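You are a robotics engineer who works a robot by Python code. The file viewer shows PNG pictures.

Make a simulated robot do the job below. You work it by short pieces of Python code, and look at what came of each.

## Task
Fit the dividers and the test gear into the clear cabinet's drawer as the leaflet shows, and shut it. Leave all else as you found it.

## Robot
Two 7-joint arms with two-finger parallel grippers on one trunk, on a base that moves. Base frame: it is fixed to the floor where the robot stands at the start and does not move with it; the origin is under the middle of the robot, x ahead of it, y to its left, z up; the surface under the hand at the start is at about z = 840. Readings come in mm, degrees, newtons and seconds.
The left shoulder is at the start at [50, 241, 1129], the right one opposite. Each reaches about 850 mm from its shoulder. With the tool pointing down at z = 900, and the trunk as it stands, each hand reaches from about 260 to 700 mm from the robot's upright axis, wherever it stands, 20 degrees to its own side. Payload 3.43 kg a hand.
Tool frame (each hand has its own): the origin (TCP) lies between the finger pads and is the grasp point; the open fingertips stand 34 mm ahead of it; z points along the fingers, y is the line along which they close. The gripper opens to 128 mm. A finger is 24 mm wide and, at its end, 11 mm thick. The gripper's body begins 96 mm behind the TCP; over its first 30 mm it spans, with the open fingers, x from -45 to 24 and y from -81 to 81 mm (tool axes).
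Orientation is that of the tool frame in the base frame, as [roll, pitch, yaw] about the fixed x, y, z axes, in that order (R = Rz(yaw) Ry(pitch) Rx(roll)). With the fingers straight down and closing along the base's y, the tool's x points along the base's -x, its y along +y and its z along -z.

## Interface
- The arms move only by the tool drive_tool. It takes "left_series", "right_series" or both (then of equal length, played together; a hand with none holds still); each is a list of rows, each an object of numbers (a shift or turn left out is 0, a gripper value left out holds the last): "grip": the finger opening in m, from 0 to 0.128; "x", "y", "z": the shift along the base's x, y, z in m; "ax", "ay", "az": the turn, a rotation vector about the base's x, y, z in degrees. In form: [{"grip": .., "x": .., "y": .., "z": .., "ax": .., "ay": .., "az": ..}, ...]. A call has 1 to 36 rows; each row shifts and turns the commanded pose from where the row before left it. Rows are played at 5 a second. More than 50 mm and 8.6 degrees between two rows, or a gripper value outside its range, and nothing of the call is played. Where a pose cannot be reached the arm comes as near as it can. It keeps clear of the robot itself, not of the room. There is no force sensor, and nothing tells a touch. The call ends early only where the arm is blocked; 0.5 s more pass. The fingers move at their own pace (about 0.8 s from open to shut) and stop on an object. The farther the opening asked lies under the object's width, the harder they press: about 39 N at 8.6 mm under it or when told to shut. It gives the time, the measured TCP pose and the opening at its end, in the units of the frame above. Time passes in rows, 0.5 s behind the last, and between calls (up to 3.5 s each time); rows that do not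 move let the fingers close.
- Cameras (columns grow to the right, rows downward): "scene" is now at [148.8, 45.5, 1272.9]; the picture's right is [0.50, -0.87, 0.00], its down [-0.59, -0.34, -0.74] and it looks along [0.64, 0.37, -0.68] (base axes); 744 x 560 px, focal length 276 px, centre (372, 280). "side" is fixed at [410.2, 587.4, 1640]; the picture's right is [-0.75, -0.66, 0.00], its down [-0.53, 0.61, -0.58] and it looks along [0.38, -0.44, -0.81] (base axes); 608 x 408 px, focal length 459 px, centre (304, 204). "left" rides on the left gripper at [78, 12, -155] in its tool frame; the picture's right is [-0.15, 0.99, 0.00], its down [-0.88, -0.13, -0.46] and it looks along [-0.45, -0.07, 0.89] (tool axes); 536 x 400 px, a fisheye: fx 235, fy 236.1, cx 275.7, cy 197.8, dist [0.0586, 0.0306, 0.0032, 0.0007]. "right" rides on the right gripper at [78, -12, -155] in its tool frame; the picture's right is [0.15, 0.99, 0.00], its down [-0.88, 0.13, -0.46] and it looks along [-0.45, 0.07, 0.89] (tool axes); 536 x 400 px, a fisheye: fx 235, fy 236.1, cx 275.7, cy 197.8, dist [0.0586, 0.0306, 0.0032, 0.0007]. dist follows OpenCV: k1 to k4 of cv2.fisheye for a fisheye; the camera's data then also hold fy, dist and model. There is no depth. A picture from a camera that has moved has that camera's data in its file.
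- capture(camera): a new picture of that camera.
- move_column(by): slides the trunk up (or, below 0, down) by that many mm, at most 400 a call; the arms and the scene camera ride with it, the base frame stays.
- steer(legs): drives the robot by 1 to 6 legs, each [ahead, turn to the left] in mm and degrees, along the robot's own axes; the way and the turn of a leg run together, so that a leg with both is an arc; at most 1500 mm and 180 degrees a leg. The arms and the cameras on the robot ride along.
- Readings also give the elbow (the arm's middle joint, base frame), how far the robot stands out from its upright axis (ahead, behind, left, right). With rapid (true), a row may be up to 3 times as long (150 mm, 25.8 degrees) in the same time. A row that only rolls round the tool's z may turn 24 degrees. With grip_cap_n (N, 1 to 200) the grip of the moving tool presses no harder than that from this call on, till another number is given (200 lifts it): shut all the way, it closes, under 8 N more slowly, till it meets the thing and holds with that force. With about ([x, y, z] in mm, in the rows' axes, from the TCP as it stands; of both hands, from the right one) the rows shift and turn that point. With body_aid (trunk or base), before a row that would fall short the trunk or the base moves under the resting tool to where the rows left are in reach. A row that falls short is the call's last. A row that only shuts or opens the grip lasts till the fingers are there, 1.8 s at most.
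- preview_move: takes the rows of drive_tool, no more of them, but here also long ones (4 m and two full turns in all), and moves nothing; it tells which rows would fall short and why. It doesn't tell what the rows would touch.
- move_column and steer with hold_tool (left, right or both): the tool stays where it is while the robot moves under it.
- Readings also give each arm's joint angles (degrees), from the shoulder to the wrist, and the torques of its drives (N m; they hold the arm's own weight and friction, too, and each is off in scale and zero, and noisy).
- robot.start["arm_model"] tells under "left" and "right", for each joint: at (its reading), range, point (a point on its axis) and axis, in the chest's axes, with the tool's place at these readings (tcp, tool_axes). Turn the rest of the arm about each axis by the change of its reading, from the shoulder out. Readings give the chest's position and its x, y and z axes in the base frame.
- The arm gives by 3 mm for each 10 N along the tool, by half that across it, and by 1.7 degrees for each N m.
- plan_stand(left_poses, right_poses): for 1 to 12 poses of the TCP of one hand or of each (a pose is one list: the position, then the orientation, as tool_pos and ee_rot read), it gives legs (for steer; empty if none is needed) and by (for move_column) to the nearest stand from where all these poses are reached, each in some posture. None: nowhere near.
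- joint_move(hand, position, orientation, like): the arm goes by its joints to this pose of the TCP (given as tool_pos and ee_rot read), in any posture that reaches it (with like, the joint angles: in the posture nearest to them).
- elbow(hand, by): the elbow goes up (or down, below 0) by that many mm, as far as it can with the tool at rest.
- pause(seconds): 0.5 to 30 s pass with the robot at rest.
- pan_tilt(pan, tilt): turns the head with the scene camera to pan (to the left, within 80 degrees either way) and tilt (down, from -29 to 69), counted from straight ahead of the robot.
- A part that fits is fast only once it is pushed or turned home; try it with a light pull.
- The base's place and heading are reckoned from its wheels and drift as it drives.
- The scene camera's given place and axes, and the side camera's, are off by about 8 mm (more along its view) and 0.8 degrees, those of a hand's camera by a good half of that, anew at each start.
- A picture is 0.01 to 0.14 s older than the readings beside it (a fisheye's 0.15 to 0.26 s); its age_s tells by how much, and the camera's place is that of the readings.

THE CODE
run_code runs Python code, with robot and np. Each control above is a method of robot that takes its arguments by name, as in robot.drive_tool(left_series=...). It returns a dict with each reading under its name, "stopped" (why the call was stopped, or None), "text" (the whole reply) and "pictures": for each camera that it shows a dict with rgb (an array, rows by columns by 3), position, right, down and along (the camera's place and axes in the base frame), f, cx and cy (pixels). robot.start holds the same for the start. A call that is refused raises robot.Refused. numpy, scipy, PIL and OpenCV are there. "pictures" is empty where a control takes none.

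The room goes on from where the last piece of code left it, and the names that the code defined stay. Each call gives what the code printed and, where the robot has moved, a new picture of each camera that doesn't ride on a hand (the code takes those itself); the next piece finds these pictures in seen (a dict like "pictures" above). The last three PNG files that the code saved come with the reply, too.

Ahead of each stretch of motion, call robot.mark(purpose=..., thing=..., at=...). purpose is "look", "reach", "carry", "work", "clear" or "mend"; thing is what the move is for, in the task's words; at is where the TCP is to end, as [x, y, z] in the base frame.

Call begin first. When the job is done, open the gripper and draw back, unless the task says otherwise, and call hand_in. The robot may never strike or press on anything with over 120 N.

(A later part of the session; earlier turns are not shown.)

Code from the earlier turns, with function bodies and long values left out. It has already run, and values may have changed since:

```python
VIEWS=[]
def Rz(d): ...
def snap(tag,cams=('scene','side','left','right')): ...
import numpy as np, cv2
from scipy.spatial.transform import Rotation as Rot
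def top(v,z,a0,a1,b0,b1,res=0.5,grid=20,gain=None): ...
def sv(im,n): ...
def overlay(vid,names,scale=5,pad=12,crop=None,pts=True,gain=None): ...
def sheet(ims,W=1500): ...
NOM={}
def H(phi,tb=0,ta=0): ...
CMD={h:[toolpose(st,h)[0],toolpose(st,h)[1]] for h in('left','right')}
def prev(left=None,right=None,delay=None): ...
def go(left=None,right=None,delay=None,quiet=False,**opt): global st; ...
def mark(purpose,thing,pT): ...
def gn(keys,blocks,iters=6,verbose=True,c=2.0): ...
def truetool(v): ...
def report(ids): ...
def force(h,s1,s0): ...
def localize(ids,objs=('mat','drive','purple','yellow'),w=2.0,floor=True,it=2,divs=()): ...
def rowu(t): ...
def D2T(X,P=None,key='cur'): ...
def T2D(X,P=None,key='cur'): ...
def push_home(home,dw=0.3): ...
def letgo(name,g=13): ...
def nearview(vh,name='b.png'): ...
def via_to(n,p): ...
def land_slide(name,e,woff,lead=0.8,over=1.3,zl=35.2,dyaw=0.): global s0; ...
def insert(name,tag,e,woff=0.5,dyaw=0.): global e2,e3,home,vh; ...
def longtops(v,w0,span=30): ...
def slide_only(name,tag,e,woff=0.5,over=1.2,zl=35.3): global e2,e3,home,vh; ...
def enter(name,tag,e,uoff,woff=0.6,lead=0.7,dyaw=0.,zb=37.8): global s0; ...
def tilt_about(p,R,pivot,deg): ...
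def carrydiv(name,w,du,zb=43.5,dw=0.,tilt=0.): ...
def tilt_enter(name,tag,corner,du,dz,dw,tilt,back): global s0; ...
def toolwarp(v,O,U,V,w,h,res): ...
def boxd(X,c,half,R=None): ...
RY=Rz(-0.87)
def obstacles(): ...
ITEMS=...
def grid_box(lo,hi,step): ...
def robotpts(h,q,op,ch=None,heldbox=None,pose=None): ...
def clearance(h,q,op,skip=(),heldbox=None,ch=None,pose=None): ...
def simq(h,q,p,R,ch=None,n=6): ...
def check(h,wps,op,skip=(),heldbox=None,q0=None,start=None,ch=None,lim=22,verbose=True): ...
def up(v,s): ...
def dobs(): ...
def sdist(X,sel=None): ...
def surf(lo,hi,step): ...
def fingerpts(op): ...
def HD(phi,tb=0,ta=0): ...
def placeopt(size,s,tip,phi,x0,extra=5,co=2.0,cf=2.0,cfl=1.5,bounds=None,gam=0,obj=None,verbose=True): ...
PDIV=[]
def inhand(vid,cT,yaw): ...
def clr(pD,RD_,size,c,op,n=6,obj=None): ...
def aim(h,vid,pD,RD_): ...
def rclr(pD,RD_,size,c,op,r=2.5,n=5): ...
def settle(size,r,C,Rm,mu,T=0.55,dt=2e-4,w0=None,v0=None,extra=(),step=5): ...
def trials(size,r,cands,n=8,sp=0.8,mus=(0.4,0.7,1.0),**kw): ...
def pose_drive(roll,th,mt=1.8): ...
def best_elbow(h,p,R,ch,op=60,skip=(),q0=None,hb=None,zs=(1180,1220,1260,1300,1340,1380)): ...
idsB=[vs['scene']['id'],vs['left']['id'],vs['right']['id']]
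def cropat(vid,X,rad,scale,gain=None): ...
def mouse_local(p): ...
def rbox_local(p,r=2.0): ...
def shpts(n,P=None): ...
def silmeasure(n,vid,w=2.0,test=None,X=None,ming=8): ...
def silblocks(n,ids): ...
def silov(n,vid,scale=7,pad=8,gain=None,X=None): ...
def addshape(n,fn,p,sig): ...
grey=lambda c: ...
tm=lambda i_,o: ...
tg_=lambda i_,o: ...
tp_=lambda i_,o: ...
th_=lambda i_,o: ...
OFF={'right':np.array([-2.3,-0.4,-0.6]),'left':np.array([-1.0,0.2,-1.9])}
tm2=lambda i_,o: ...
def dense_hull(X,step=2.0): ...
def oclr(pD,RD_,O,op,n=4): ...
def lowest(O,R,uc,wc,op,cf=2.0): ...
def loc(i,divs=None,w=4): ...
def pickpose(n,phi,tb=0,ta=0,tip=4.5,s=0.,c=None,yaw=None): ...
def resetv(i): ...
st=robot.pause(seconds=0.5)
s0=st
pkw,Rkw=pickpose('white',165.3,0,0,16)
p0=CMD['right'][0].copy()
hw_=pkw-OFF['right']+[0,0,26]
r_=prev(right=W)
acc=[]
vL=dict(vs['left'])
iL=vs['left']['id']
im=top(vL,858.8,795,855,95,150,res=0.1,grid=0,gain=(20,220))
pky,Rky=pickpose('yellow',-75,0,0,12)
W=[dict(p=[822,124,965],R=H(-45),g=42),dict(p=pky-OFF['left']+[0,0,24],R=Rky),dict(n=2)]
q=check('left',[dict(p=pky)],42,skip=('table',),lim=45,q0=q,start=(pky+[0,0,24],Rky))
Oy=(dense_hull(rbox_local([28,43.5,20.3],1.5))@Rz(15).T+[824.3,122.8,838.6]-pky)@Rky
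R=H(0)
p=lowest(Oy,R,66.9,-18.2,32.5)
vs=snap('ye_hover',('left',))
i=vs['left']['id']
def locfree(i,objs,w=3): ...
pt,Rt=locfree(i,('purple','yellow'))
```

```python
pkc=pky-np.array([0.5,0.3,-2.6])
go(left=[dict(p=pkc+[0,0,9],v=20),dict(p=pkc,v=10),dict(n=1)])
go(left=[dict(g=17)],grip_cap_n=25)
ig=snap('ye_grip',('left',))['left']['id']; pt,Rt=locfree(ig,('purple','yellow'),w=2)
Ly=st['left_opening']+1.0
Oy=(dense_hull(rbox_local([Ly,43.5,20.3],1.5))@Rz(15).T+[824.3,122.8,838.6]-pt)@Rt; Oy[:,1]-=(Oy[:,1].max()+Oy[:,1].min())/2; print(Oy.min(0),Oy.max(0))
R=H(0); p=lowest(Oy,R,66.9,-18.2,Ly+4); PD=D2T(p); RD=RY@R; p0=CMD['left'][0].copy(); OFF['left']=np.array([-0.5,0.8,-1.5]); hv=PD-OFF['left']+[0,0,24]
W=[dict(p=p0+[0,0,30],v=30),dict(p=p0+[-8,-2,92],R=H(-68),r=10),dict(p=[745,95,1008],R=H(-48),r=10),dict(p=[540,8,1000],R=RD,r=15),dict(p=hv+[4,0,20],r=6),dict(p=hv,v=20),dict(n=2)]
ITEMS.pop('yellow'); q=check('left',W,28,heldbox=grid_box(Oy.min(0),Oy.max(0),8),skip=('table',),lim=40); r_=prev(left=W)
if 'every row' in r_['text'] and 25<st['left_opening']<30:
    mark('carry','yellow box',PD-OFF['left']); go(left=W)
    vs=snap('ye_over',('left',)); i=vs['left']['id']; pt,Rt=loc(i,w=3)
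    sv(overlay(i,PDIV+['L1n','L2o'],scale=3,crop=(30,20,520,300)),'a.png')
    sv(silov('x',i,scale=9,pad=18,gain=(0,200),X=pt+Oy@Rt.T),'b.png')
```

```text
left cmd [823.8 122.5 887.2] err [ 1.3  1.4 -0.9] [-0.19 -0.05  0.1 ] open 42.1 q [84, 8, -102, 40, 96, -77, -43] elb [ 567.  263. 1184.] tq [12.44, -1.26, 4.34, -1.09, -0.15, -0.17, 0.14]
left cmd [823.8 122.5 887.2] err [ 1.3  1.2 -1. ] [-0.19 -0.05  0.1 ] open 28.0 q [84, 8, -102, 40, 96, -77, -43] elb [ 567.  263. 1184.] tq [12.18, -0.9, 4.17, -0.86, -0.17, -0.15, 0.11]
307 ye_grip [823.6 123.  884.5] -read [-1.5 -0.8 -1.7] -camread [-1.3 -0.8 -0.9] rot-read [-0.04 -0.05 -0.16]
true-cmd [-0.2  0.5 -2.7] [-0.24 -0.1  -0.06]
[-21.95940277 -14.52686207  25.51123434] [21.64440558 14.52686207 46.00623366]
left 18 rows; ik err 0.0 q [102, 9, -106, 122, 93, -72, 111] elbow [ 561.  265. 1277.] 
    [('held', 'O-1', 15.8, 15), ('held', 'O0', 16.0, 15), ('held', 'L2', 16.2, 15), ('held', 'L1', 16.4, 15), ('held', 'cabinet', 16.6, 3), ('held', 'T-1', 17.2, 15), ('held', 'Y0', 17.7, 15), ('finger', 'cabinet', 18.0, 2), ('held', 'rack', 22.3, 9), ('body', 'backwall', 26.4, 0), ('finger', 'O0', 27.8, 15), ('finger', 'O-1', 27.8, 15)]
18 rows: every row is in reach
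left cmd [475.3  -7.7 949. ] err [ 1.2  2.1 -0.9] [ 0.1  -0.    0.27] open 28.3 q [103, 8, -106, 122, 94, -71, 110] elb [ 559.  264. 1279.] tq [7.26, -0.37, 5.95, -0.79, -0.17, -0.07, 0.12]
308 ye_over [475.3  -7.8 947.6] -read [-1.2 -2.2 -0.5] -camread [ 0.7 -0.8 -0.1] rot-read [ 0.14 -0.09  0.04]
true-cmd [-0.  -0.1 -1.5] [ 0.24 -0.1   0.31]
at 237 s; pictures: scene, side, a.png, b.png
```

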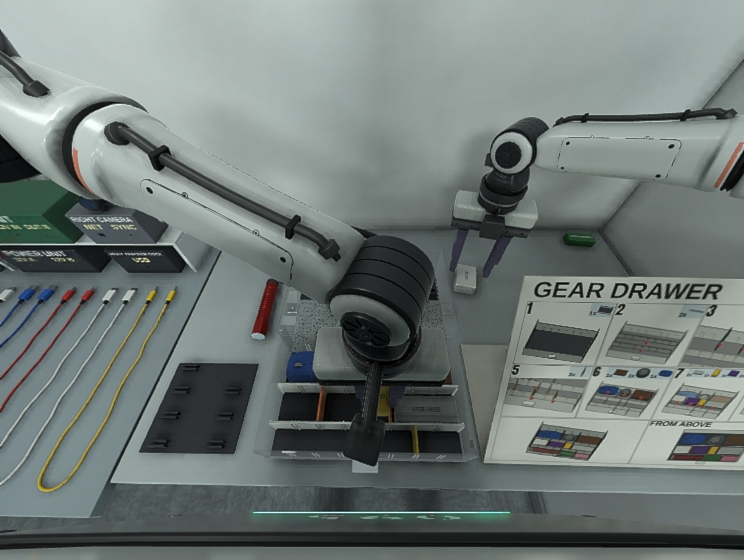

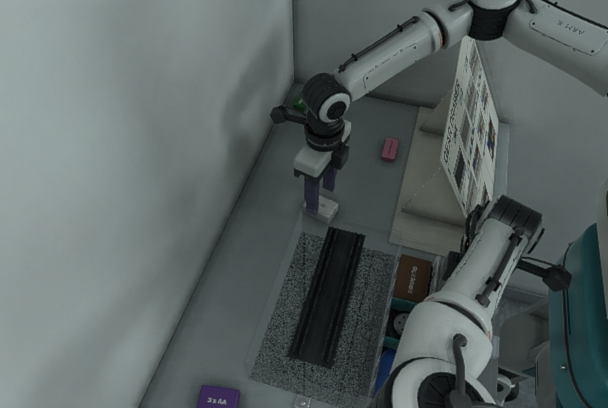

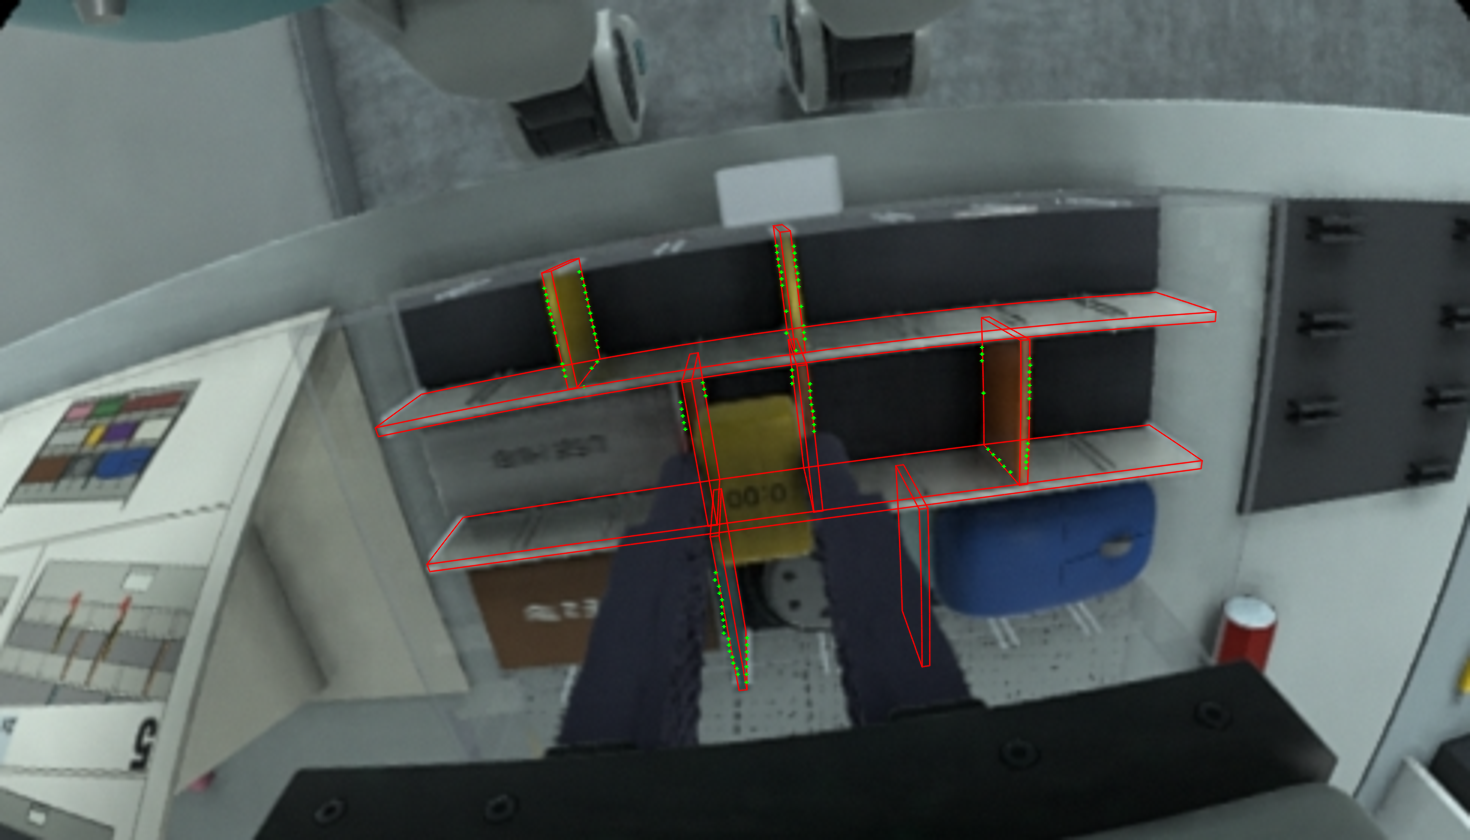

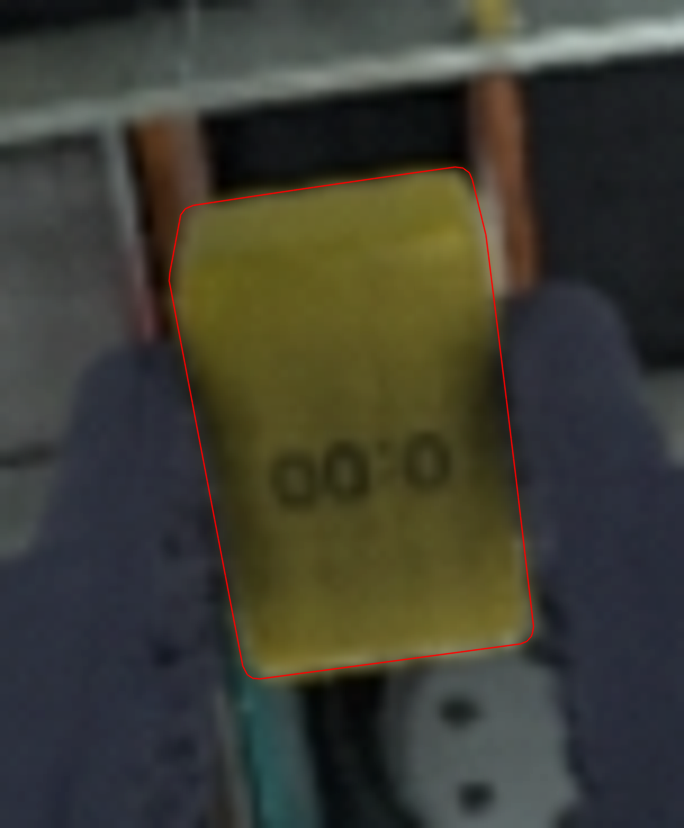

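```python
def lower_release(h,i,p,R,O,op,thing,box,dz=0.,rel=True,via=9):
    global s0
    pa,Ra=aim(h,i,p,R); pa[2]+=dz; s0=st
    go(**{h:[dict(p=pa+[0,0,via],R=Ra,v=20),dict(p=pa,v=9),dict(n=2)]})
    f=force(h,st,s0); print('force',np.round(f[:3],1))
    k=snap(thing+'_low',(h,))[h]['id']; pt,Rt=loc(k,w=2.5)
    print('true-target',np.round(T2D(pt)-p,1),oclr(T2D(pt),RY.T@Rt,O,op))
    Q=T2D(pt)+O@(RY.T@Rt).T; print('plan',np.round(Q.min(0),1),np.round(Q.max(0),1))
    ok=f[2]>-6 and abs(T2D(pt)-p).max()<1.8 and Q[:,0].min()>box[0] and Q[:,0].max()<box[1] and Q[:,1].min()>box[2] and Q[:,1].max()<box[3]
    if ok and rel:
        mark('clear',thing,CMD[h][0]+[0,0,60]); go(**{h:[dict(g=op+0.7),dict(n=2)]})
        k=snap(thing+'_rel',(h,))[h]['id']; print('released')
    sv(np.array(up(VIEWS[k],2.5)),'a.png'); return k
i=lower_release('left',i,p,R,Oy,Ly+4,'yellow box',(44,90,-34,-2.5))
```

```text
left cmd [474.8  -6.8 925. ] err [ 1.3  0.6 -1.3] [-0.06 -0.09 -0.02] open 28.3 q [100, 8, -109, 122, 89, -69, 111] elb [ 561.  265. 1266.] tq [7.75, -0.43, 5.69, 0.5, -0.11, -0.08, 0.17]
force [-0.4  0.2  0. ]
309 yellow box_low [475.   -6.9 923.7] -read [-1.1 -0.7 -0. ] -camread [-1.6 -0.7 -1. ] rot-read [ 0.03 -0.    0.14]
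true-cmd [ 0.2 -0.1 -1.3] [-0.04 -0.09  0.12]
true-target [0.2 0.  0.2] ([('O-1', 2.0), ('rib', 2.1), ('rib', 2.1), ('O0', 2.3)], [('f:O0', 2.3), ('f:O-1', 2.5), ('f:rib', 13.3)])
plan [ 45.3 -32.9  30.3] [88.9 -3.7 51. ]
left cmd [474.8  -6.8 925. ] err [ 1.3  0.5 -1.3] [ 0.04 -0.09  0.08] open 34.0 q [100, 8, -109, 122, 89, -69, 111] elb [ 561.  265. 1266.] tq [7.56, 0.13, 6.02, 0.03, -0.08, -0.07, 0.12]
released
at 239 s; pictures: scene, side, a.png
```

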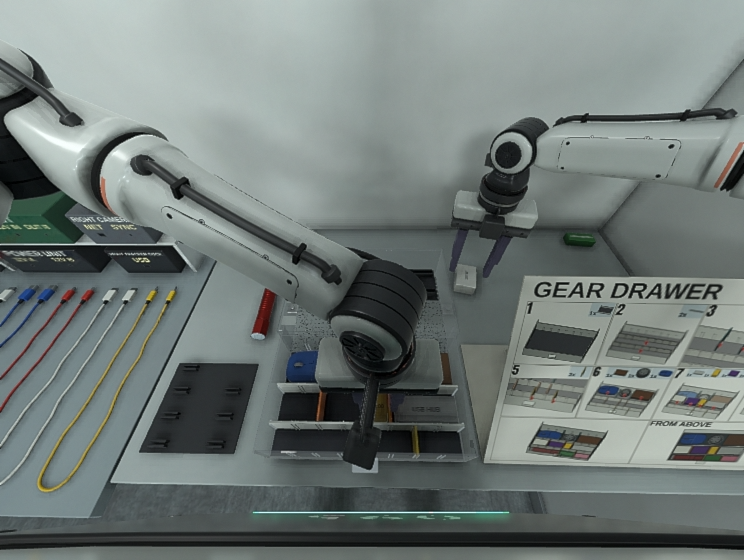

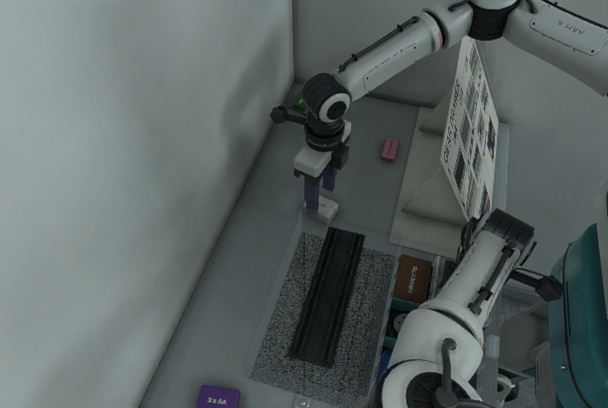

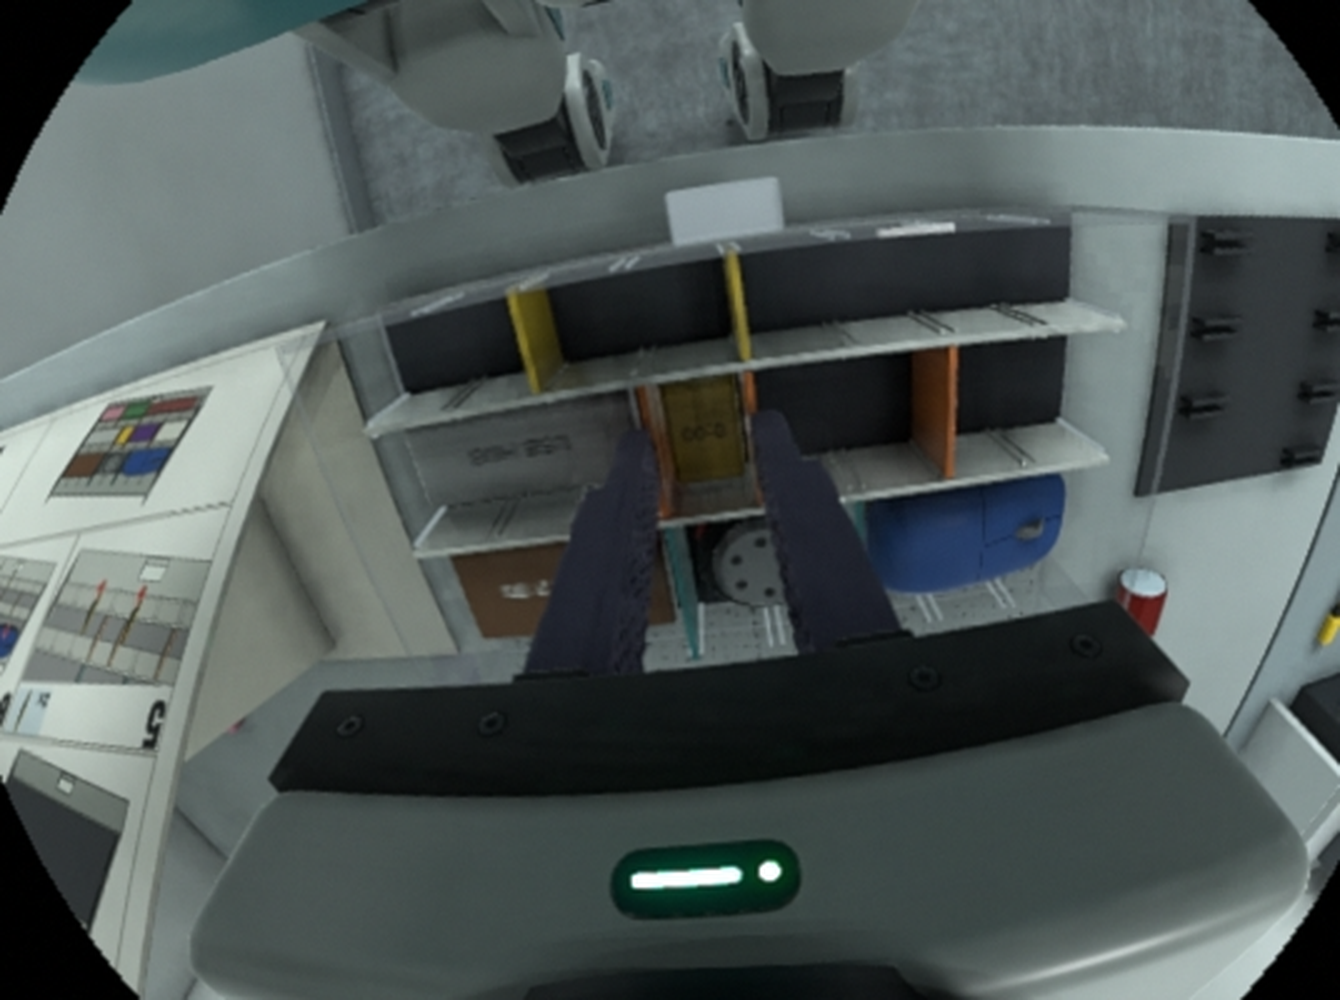

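```python
ITEMS['purple']=((810.1,210.9),(62.5,44,17.3),8.4)
pkp,Rkp=pickpose('purple',-81.6,0,0,9.3); OFF['left']=np.array([0.2,0.4,-2.6]); p0=CMD['left'][0].copy()
W=[dict(p=p0+[2,1,32],v=32),dict(p=p0+[30,22,70],R=H(-8),r=10,g=76),dict(p=[745,195,985],R=H(-68),r=15),dict(p=pkp-OFF['left']+[-3,-1,45],R=Rkp,r=6),dict(p=pkp-OFF['left']+[0,0,21],v=25),dict(n=2)]
q=check('left',W,34,skip=('table',),lim=35); q=check('left',[dict(p=pkp)],76,skip=('table',),lim=45,q0=q,start=(pkp+[0,0,24],Rkp)); r_=prev(left=W)
if 'every row' in r_['text']:
    mark('reach','purple box',pkp-OFF['left']); go(left=W)
    vs=snap('pu_hover',('left',)); i=vs['left']['id']; pt,Rt=locfree(i,('purple',))
    sv(np.array(up(vs['left'],2.5)),'a.png'); sv(overlay(i,['purple'],scale=7),'b.png')
```

```text
left 17 rows; ik err 0.0 q [89, 23, -104, 55, 97, -77, -51] elbow [ 548.  345. 1204.] 
    [('finger', 'O0', 11.6, 0), ('finger', 'O-1', 11.8, 0), ('finger', 'torch', 13.1, 14), ('finger', 'cabinet', 15.6, 12), ('finger', 'purple', 17.0, 14), ('finger', 'L2', 17.8, 0), ('finger', 'rack', 17.9, 10), ('finger', 'L1', 18.4, 0), ('finger', 'T-1', 20.6, 0), ('finger', 'Y0', 20.8, 0), ('finger', 'T1', 32.1, 0), ('finger', 'Y-2', 32.7, 0)]
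left 1 rows; ik err 0.0 q [86, 22, -104, 53, 97, -75, -51] elbow [ 549.  340. 1192.] 
    [('finger', 'purple', 6.7, 0), ('finger', 'torch', 11.9, 0), ('finger', 'cabinet', 30.7, 0), ('body', 'backwall', 44.8, 0)]
17 rows: every row is in reach
left cmd [809.9 210.5 905.5] err [ 1.4  1.4 -1.1] [-0.03  0.2   0.2 ] open 76.4 q [88, 23, -104, 55, 97, -77, -51] elb [ 548.  344. 1204.] tq [11.71, -0.24, 5.28, -0.7, -0.18, 0.0, 0.18]
311 pu_hover [811.  209.3 902.9] -read [-0.4 -2.6 -1.5] -camread [-0.7 -4.  -3.4] rot-read [-0.06  0.   -0.05]
true-cmd [ 1.1 -1.2 -2.6] [-0.09  0.2   0.15]
at 243 s; pictures: scene, side, a.png, b.png
```

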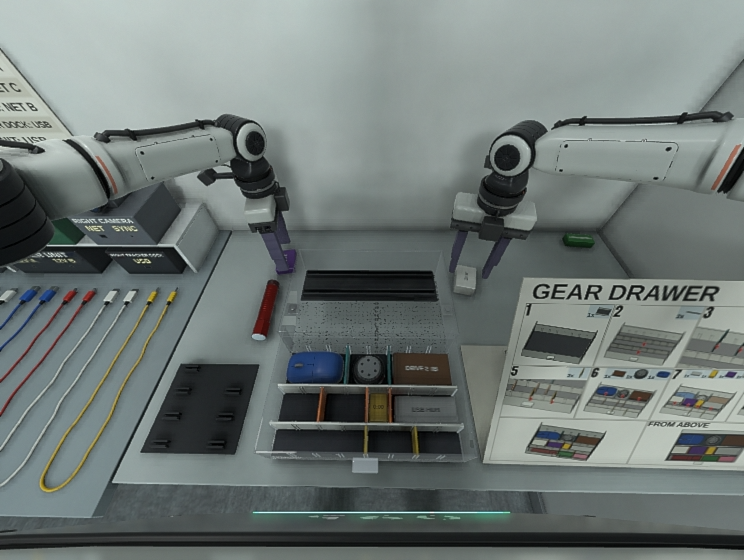

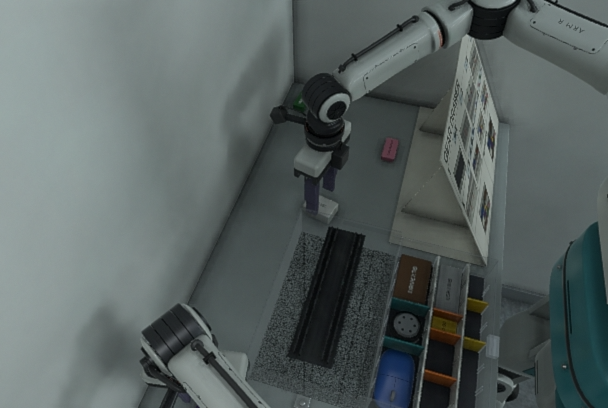

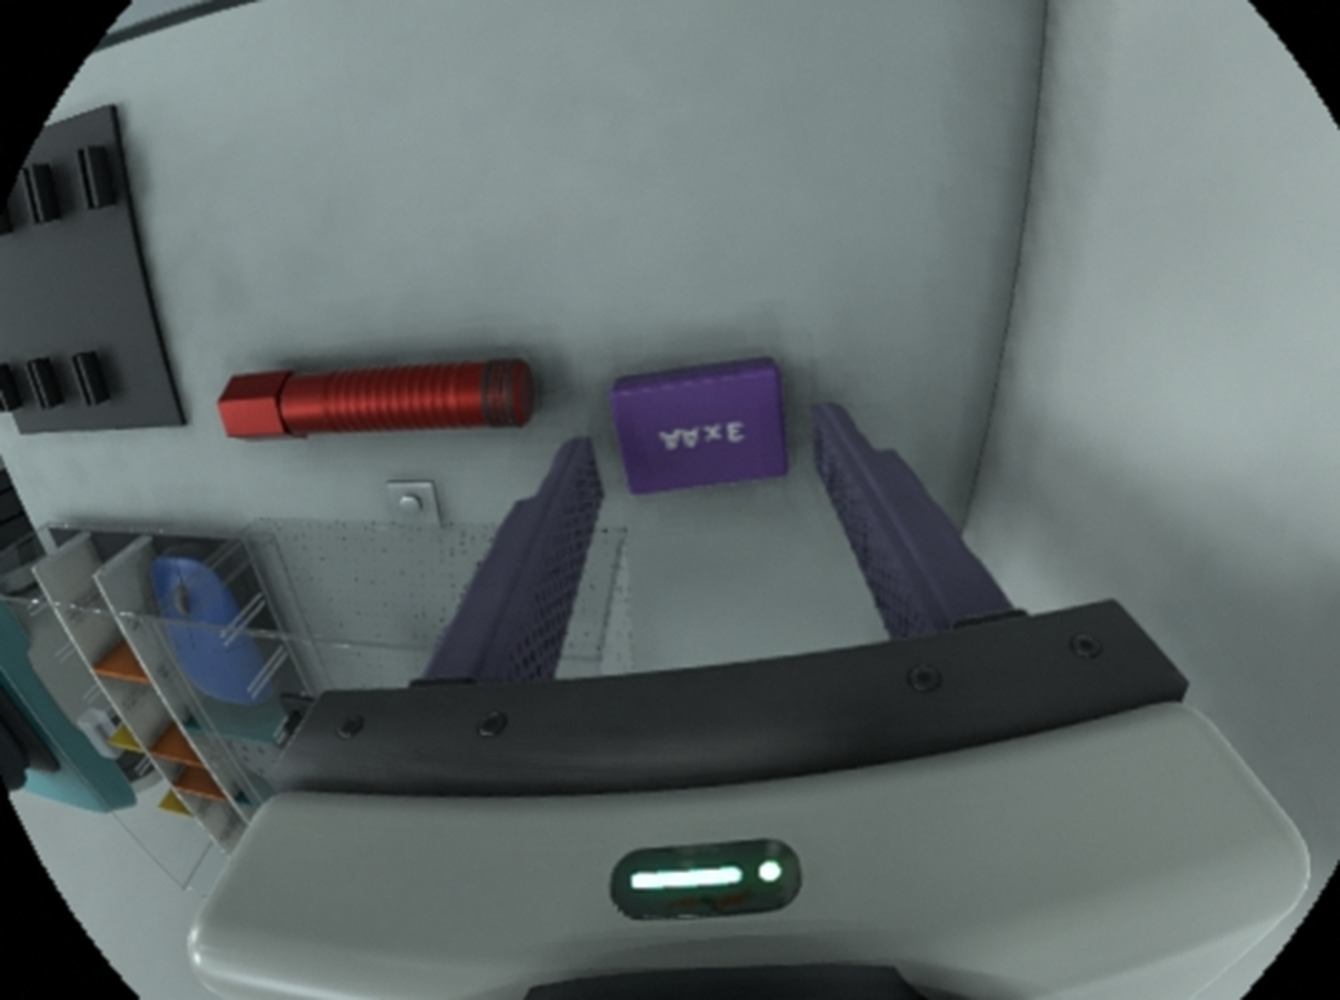

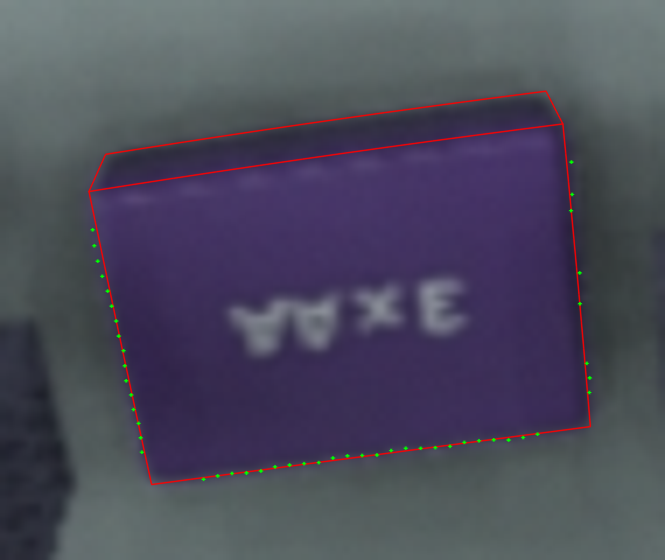

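```python
pkc=pkp-np.array([0.9,-0.6,-2.6])
go(left=[dict(p=pkc+[0,0,9],v=20),dict(p=pkc,v=10),dict(n=1)])
go(left=[dict(g=50)],grip_cap_n=30)
ig=snap('pu_grip',('left',))['left']['id']; pt,Rt=locfree(ig,('purple',),w=2)
Lp=st['left_opening']+1.0
Op=(dense_hull(rbox_local([Lp,43.8,17.3],1.5))@Rz(8.4).T+[810.1,210.4,838.6]-pt)@Rt; Op[:,1]-=(Op[:,1].max()+Op[:,1].min())/2; print(Op.min(0),Op.max(0))
R=H(0); p=lowest(Op,R,66.9,36.4,Lp+4); PD=D2T(p); RD=RY@R; p0=CMD['left'][0].copy(); OFF['left']=np.array([0,-0.1,-1.4]); hv=PD-OFF['left']+[0,0,22]
W=[dict(p=p0+[0,0,30],v=30),dict(p=p0+[-12,0,92],R=H(-72),r=10),dict(p=[735,185,1005],R=H(-52),r=10),dict(p=[545,70,998],R=RD,r=15),dict(p=hv+[4,1,20],r=6),dict(p=hv,v=20),dict(n=2)]
ITEMS.pop('purple'); q=check('left',W,62,heldbox=grid_box(Op.min(0),Op.max(0),8),skip=('table',),lim=30); r_=prev(left=W)
if 'every row' in r_['text'] and 59<st['left_opening']<65:
    mark('carry','purple box',PD-OFF['left']); go(left=W)
    vs=snap('pu_over',('left','scene')); i=vs['left']['id']; pt,Rt=loc(i,w=3)
    sv(overlay(i,PDIV+['L1n','L2o'],scale=3,crop=(30,20,520,300)),'a.png')
    sv(sheet([silov('x',vs[c_]['id'],scale=s_,pad=14,gain=(0,200),X=pt+Op@Rt.T) for c_,s_ in(('left',8),('scene',10))],1800),'b.png')
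```

```text
left cmd [809.2 211.5 884.5] err [ 0.8  2.2 -0.6] [-0.03  0.2   0.2 ] open 76.4 q [86, 23, -104, 54, 96, -76, -51] elb [ 550.  343. 1194.] tq [11.66, -0.65, 5.12, -1.04, -0.19, -0.01, 0.15]
left cmd [809.2 211.5 884.5] err [ 0.9  2.1 -0.8] [-0.01  0.1   0.2 ] open 63.3 q [86, 23, -104, 54, 96, -75, -51] elb [ 550.  343. 1194.] tq [11.98, -0.08, 5.09, -0.32, -0.12, -0.1, 0.14]
312 pu_grip [810.1 210.8 882. ] -read [ 0.1 -2.8 -1.7] -camread [ 0.8 -2.7 -0.9] rot-read [-0.06 -0.05  0.02]
true-cmd [ 0.9 -0.7 -2.5] [-0.08  0.05  0.22]
[-22.37204708 -32.23508819  26.0490064 ] [21.67916187 32.23508819 43.45902419]
left 19 rows; ik err 0.0 q [101, 20, -108, 131, 89, -73, 108] elbow [ 551.  325. 1273.] 
    [('held', 'O2', 16.4, 16), ('held', 'O0', 16.4, 16), ('held', 'L1', 16.7, 16), ('held', 'L2', 16.7, 16), ('held', 'Y0', 17.8, 16), ('held', 'T1', 17.8, 16), ('finger', 'torch', 17.9, 0), ('held', 'cabinet', 19.2, 2), ('held', 'rack', 22.2, 10), ('finger', 'O2', 25.7, 16), ('finger', 'O0', 25.7, 16), ('held', 'torch', 26.1, 0)]
19 rows: every row is in reach
left cmd [475.4  47.8 946.9] err [ 0.3  1.6 -2.8] [ 0.2  -0.   -0.03] open 63.3 q [103, 19, -109, 131, 90, -71, 108] elb [ 552.  326. 1282.] tq [7.62, 0.08, 6.02, -0.2, -0.04, -0.14, 0.08]
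313 pu_over [474.3  48.2 944.9] -read [-1.5 -1.3  0.8] -camread [-0.8 -0.9 -1.6] rot-read [ 0.15 -0.03  0.07]
true-cmd [-1.1  0.4 -2. ] [ 0.35 -0.03  0.04]
at 249 s; pictures: scene, side, a.png, b.png
```

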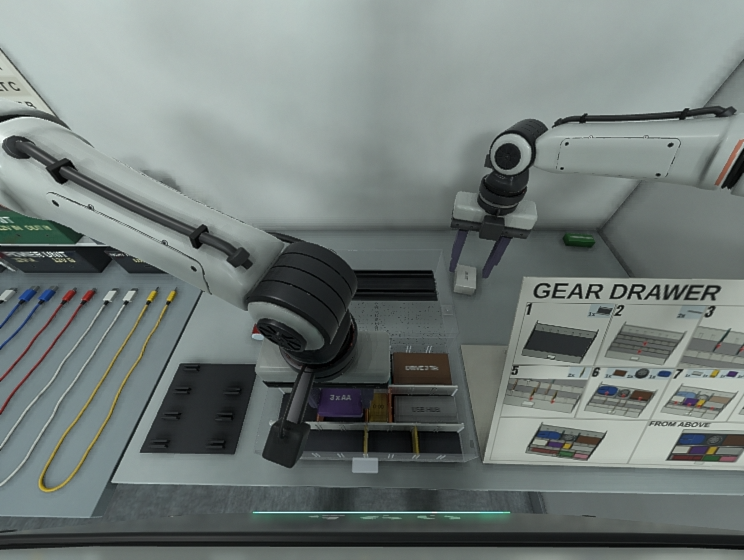

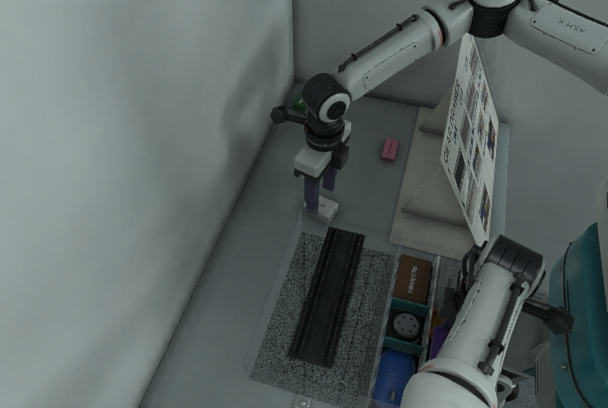

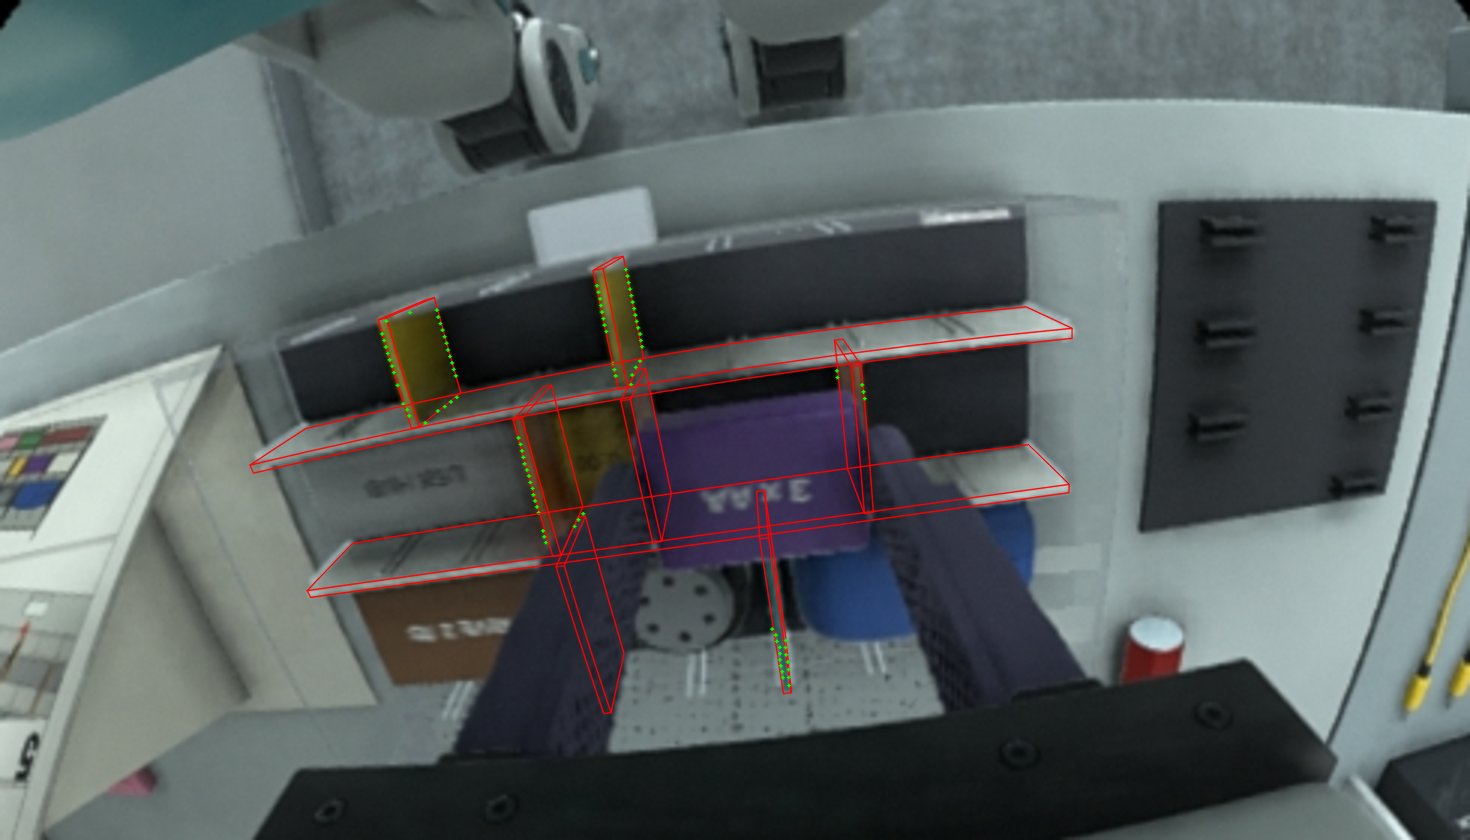

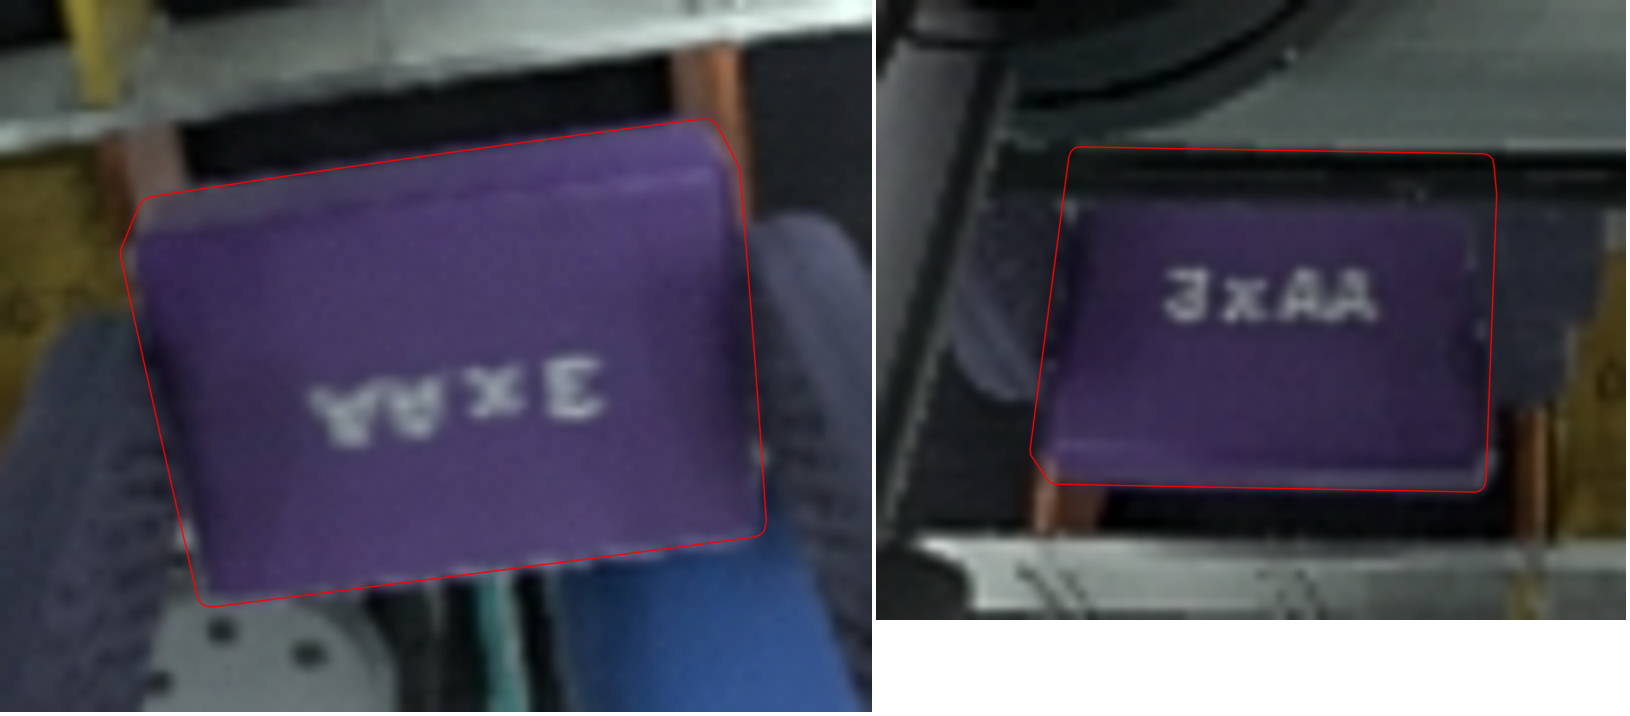

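```python
i=lower_release('left',i,p,R,Op,Lp+3.5,'purple box',(43.8,90,2.8,70))
```

```text
left cmd [476.6  47.4 925.5] err [ 0.3  2.1 -1. ] [ 0.04 -0.13  0.01] open 63.3 q [101, 19, -112, 130, 86, -69, 109] elb [ 552.  321. 1268.] tq [7.9, -0.02, 5.47, 0.41, -0.22, -0.05, 0.1]
force [ 0.4 -0.5 -1.9]
315 purple box_low [476.3  47.7 923.9] -read [-0.6 -1.8 -0.6] -camread [-1.4 -1.7 -0.7] rot-read [0.19 0.02 0.08]
true-cmd [-0.3  0.3 -1.6] [ 0.24 -0.1   0.09]
true-target [ 0.8 -0.   0.4] ([('rib', 1.0), ('rib', 1.6), ('rib', 1.6), ('O0', 2.6)], [('f:O2', 2.5), ('f:O0', 2.7), ('f:rib', 13.0)])
plan [45.8  4.1 33.2] [89.8 68.6 50.5]
left cmd [476.6  47.4 925.5] err [ 0.4  2.2 -0.9] [ 0.04 -0.13  0.01] open 68.3 q [101, 19, -112, 130, 86, -69, 109] elb [ 552.  321. 1268.] tq [7.43, -0.09, 5.3, 0.29, -0.09, -0.07, 0.14]
released
at 251 s; pictures: scene, side, a.png
```

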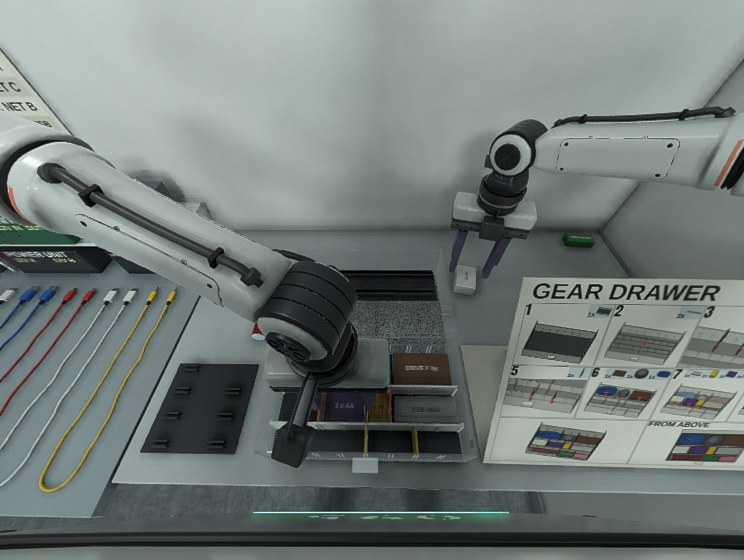

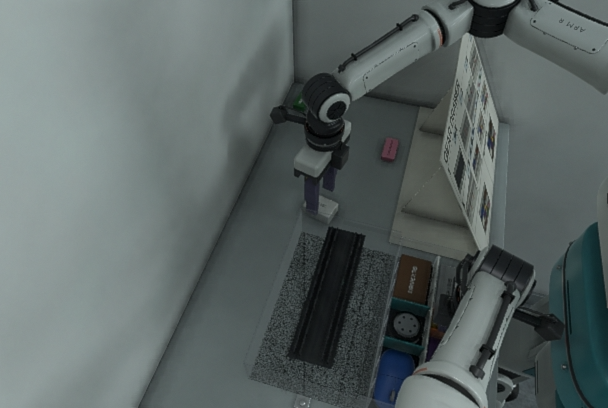

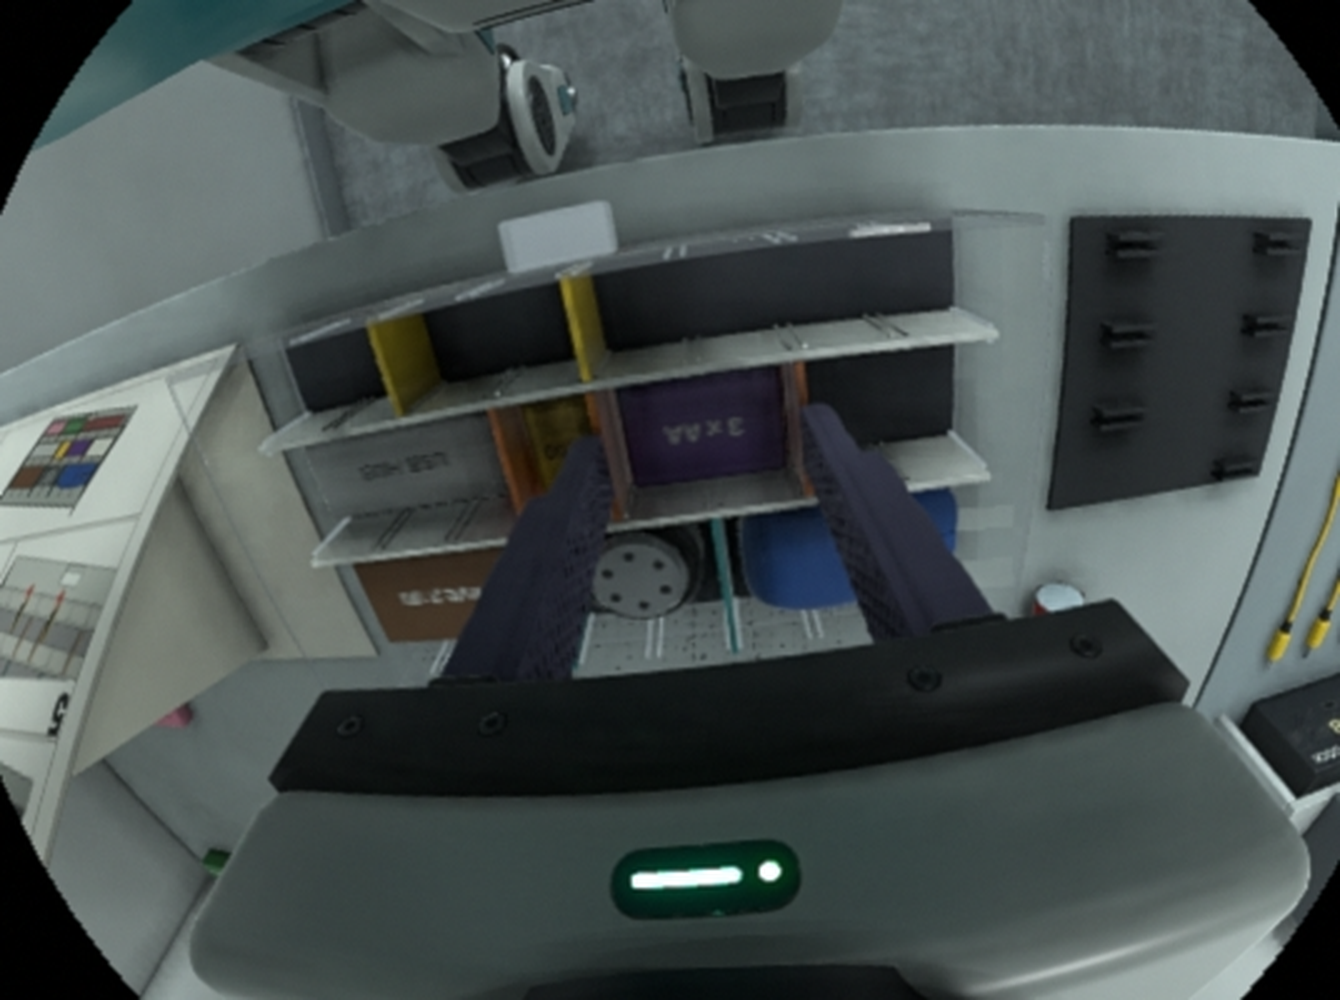

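```python
def torch_axis(p):
    L,d,lh,dc=p[:4]; t=np.linspace(0,2*np.pi,36,endpoint=False); h6=np.radians(np.arange(6)*60.)
    ring=lambda x,r_,t_:np.c_[0*t_+x,r_*np.cos(t_),r_*np.sin(t_)]
    return np.vstack([ring(L/2,d/2-2,t),ring(L/2-2,d/2,t),ring(-L/2+lh,dc/2,h6),ring(-L/2,dc/2,h6)])
def torch_local(p):
    L,d,lh,dc=p[:4]; zh=dc/2*np.cos(np.pi/6); X=torch_axis(p); X[:,2]+=zh+(d/2-zh)*(X[:,0]+L/2-lh)/(L-lh); return X
addshape('torch',torch_local,[679,227,0,138,25,32,29],[6,6,5,5,2,5,3])
tt=lambda i_,o:grey(o)|(o.mean()>=150)and(i_[0]>i_[1]*1.25 or i_.mean()<o.mean()*0.6)
tids=[306,311,250,269,vs['scene']['id']]; tids=tids[:4]+[idsB[0]]
for w_ in(4,2.5,1.5):
    for k in tids: silmeasure('torch',k,w_,tt)
    gn(['torch'],silblocks('torch',tids),verbose=(w_==1.5))
sv(sheet([silov('torch',k,scale=5,gain=(0,190)) for k in tids],1800),'a.png')
print([ (v_['tag'],v_['st'][v_['cam']+'_opening']) for v_ in VIEWS if v_['cam'] in NOM and 'torch' in v_['tag']])
```

```text
torch [676.99, 225.87, 0.04, 135.06, 24.66, 43.93, 28.24] +- [0.06, 0.04, 0.03, 0.12, 0.06, 3.93, 0.12]
[('torch_above', 128.0), ('torch_grip', 25.2), ('torch_down', 25.2)]
at 251 s; pictures: a.png
```

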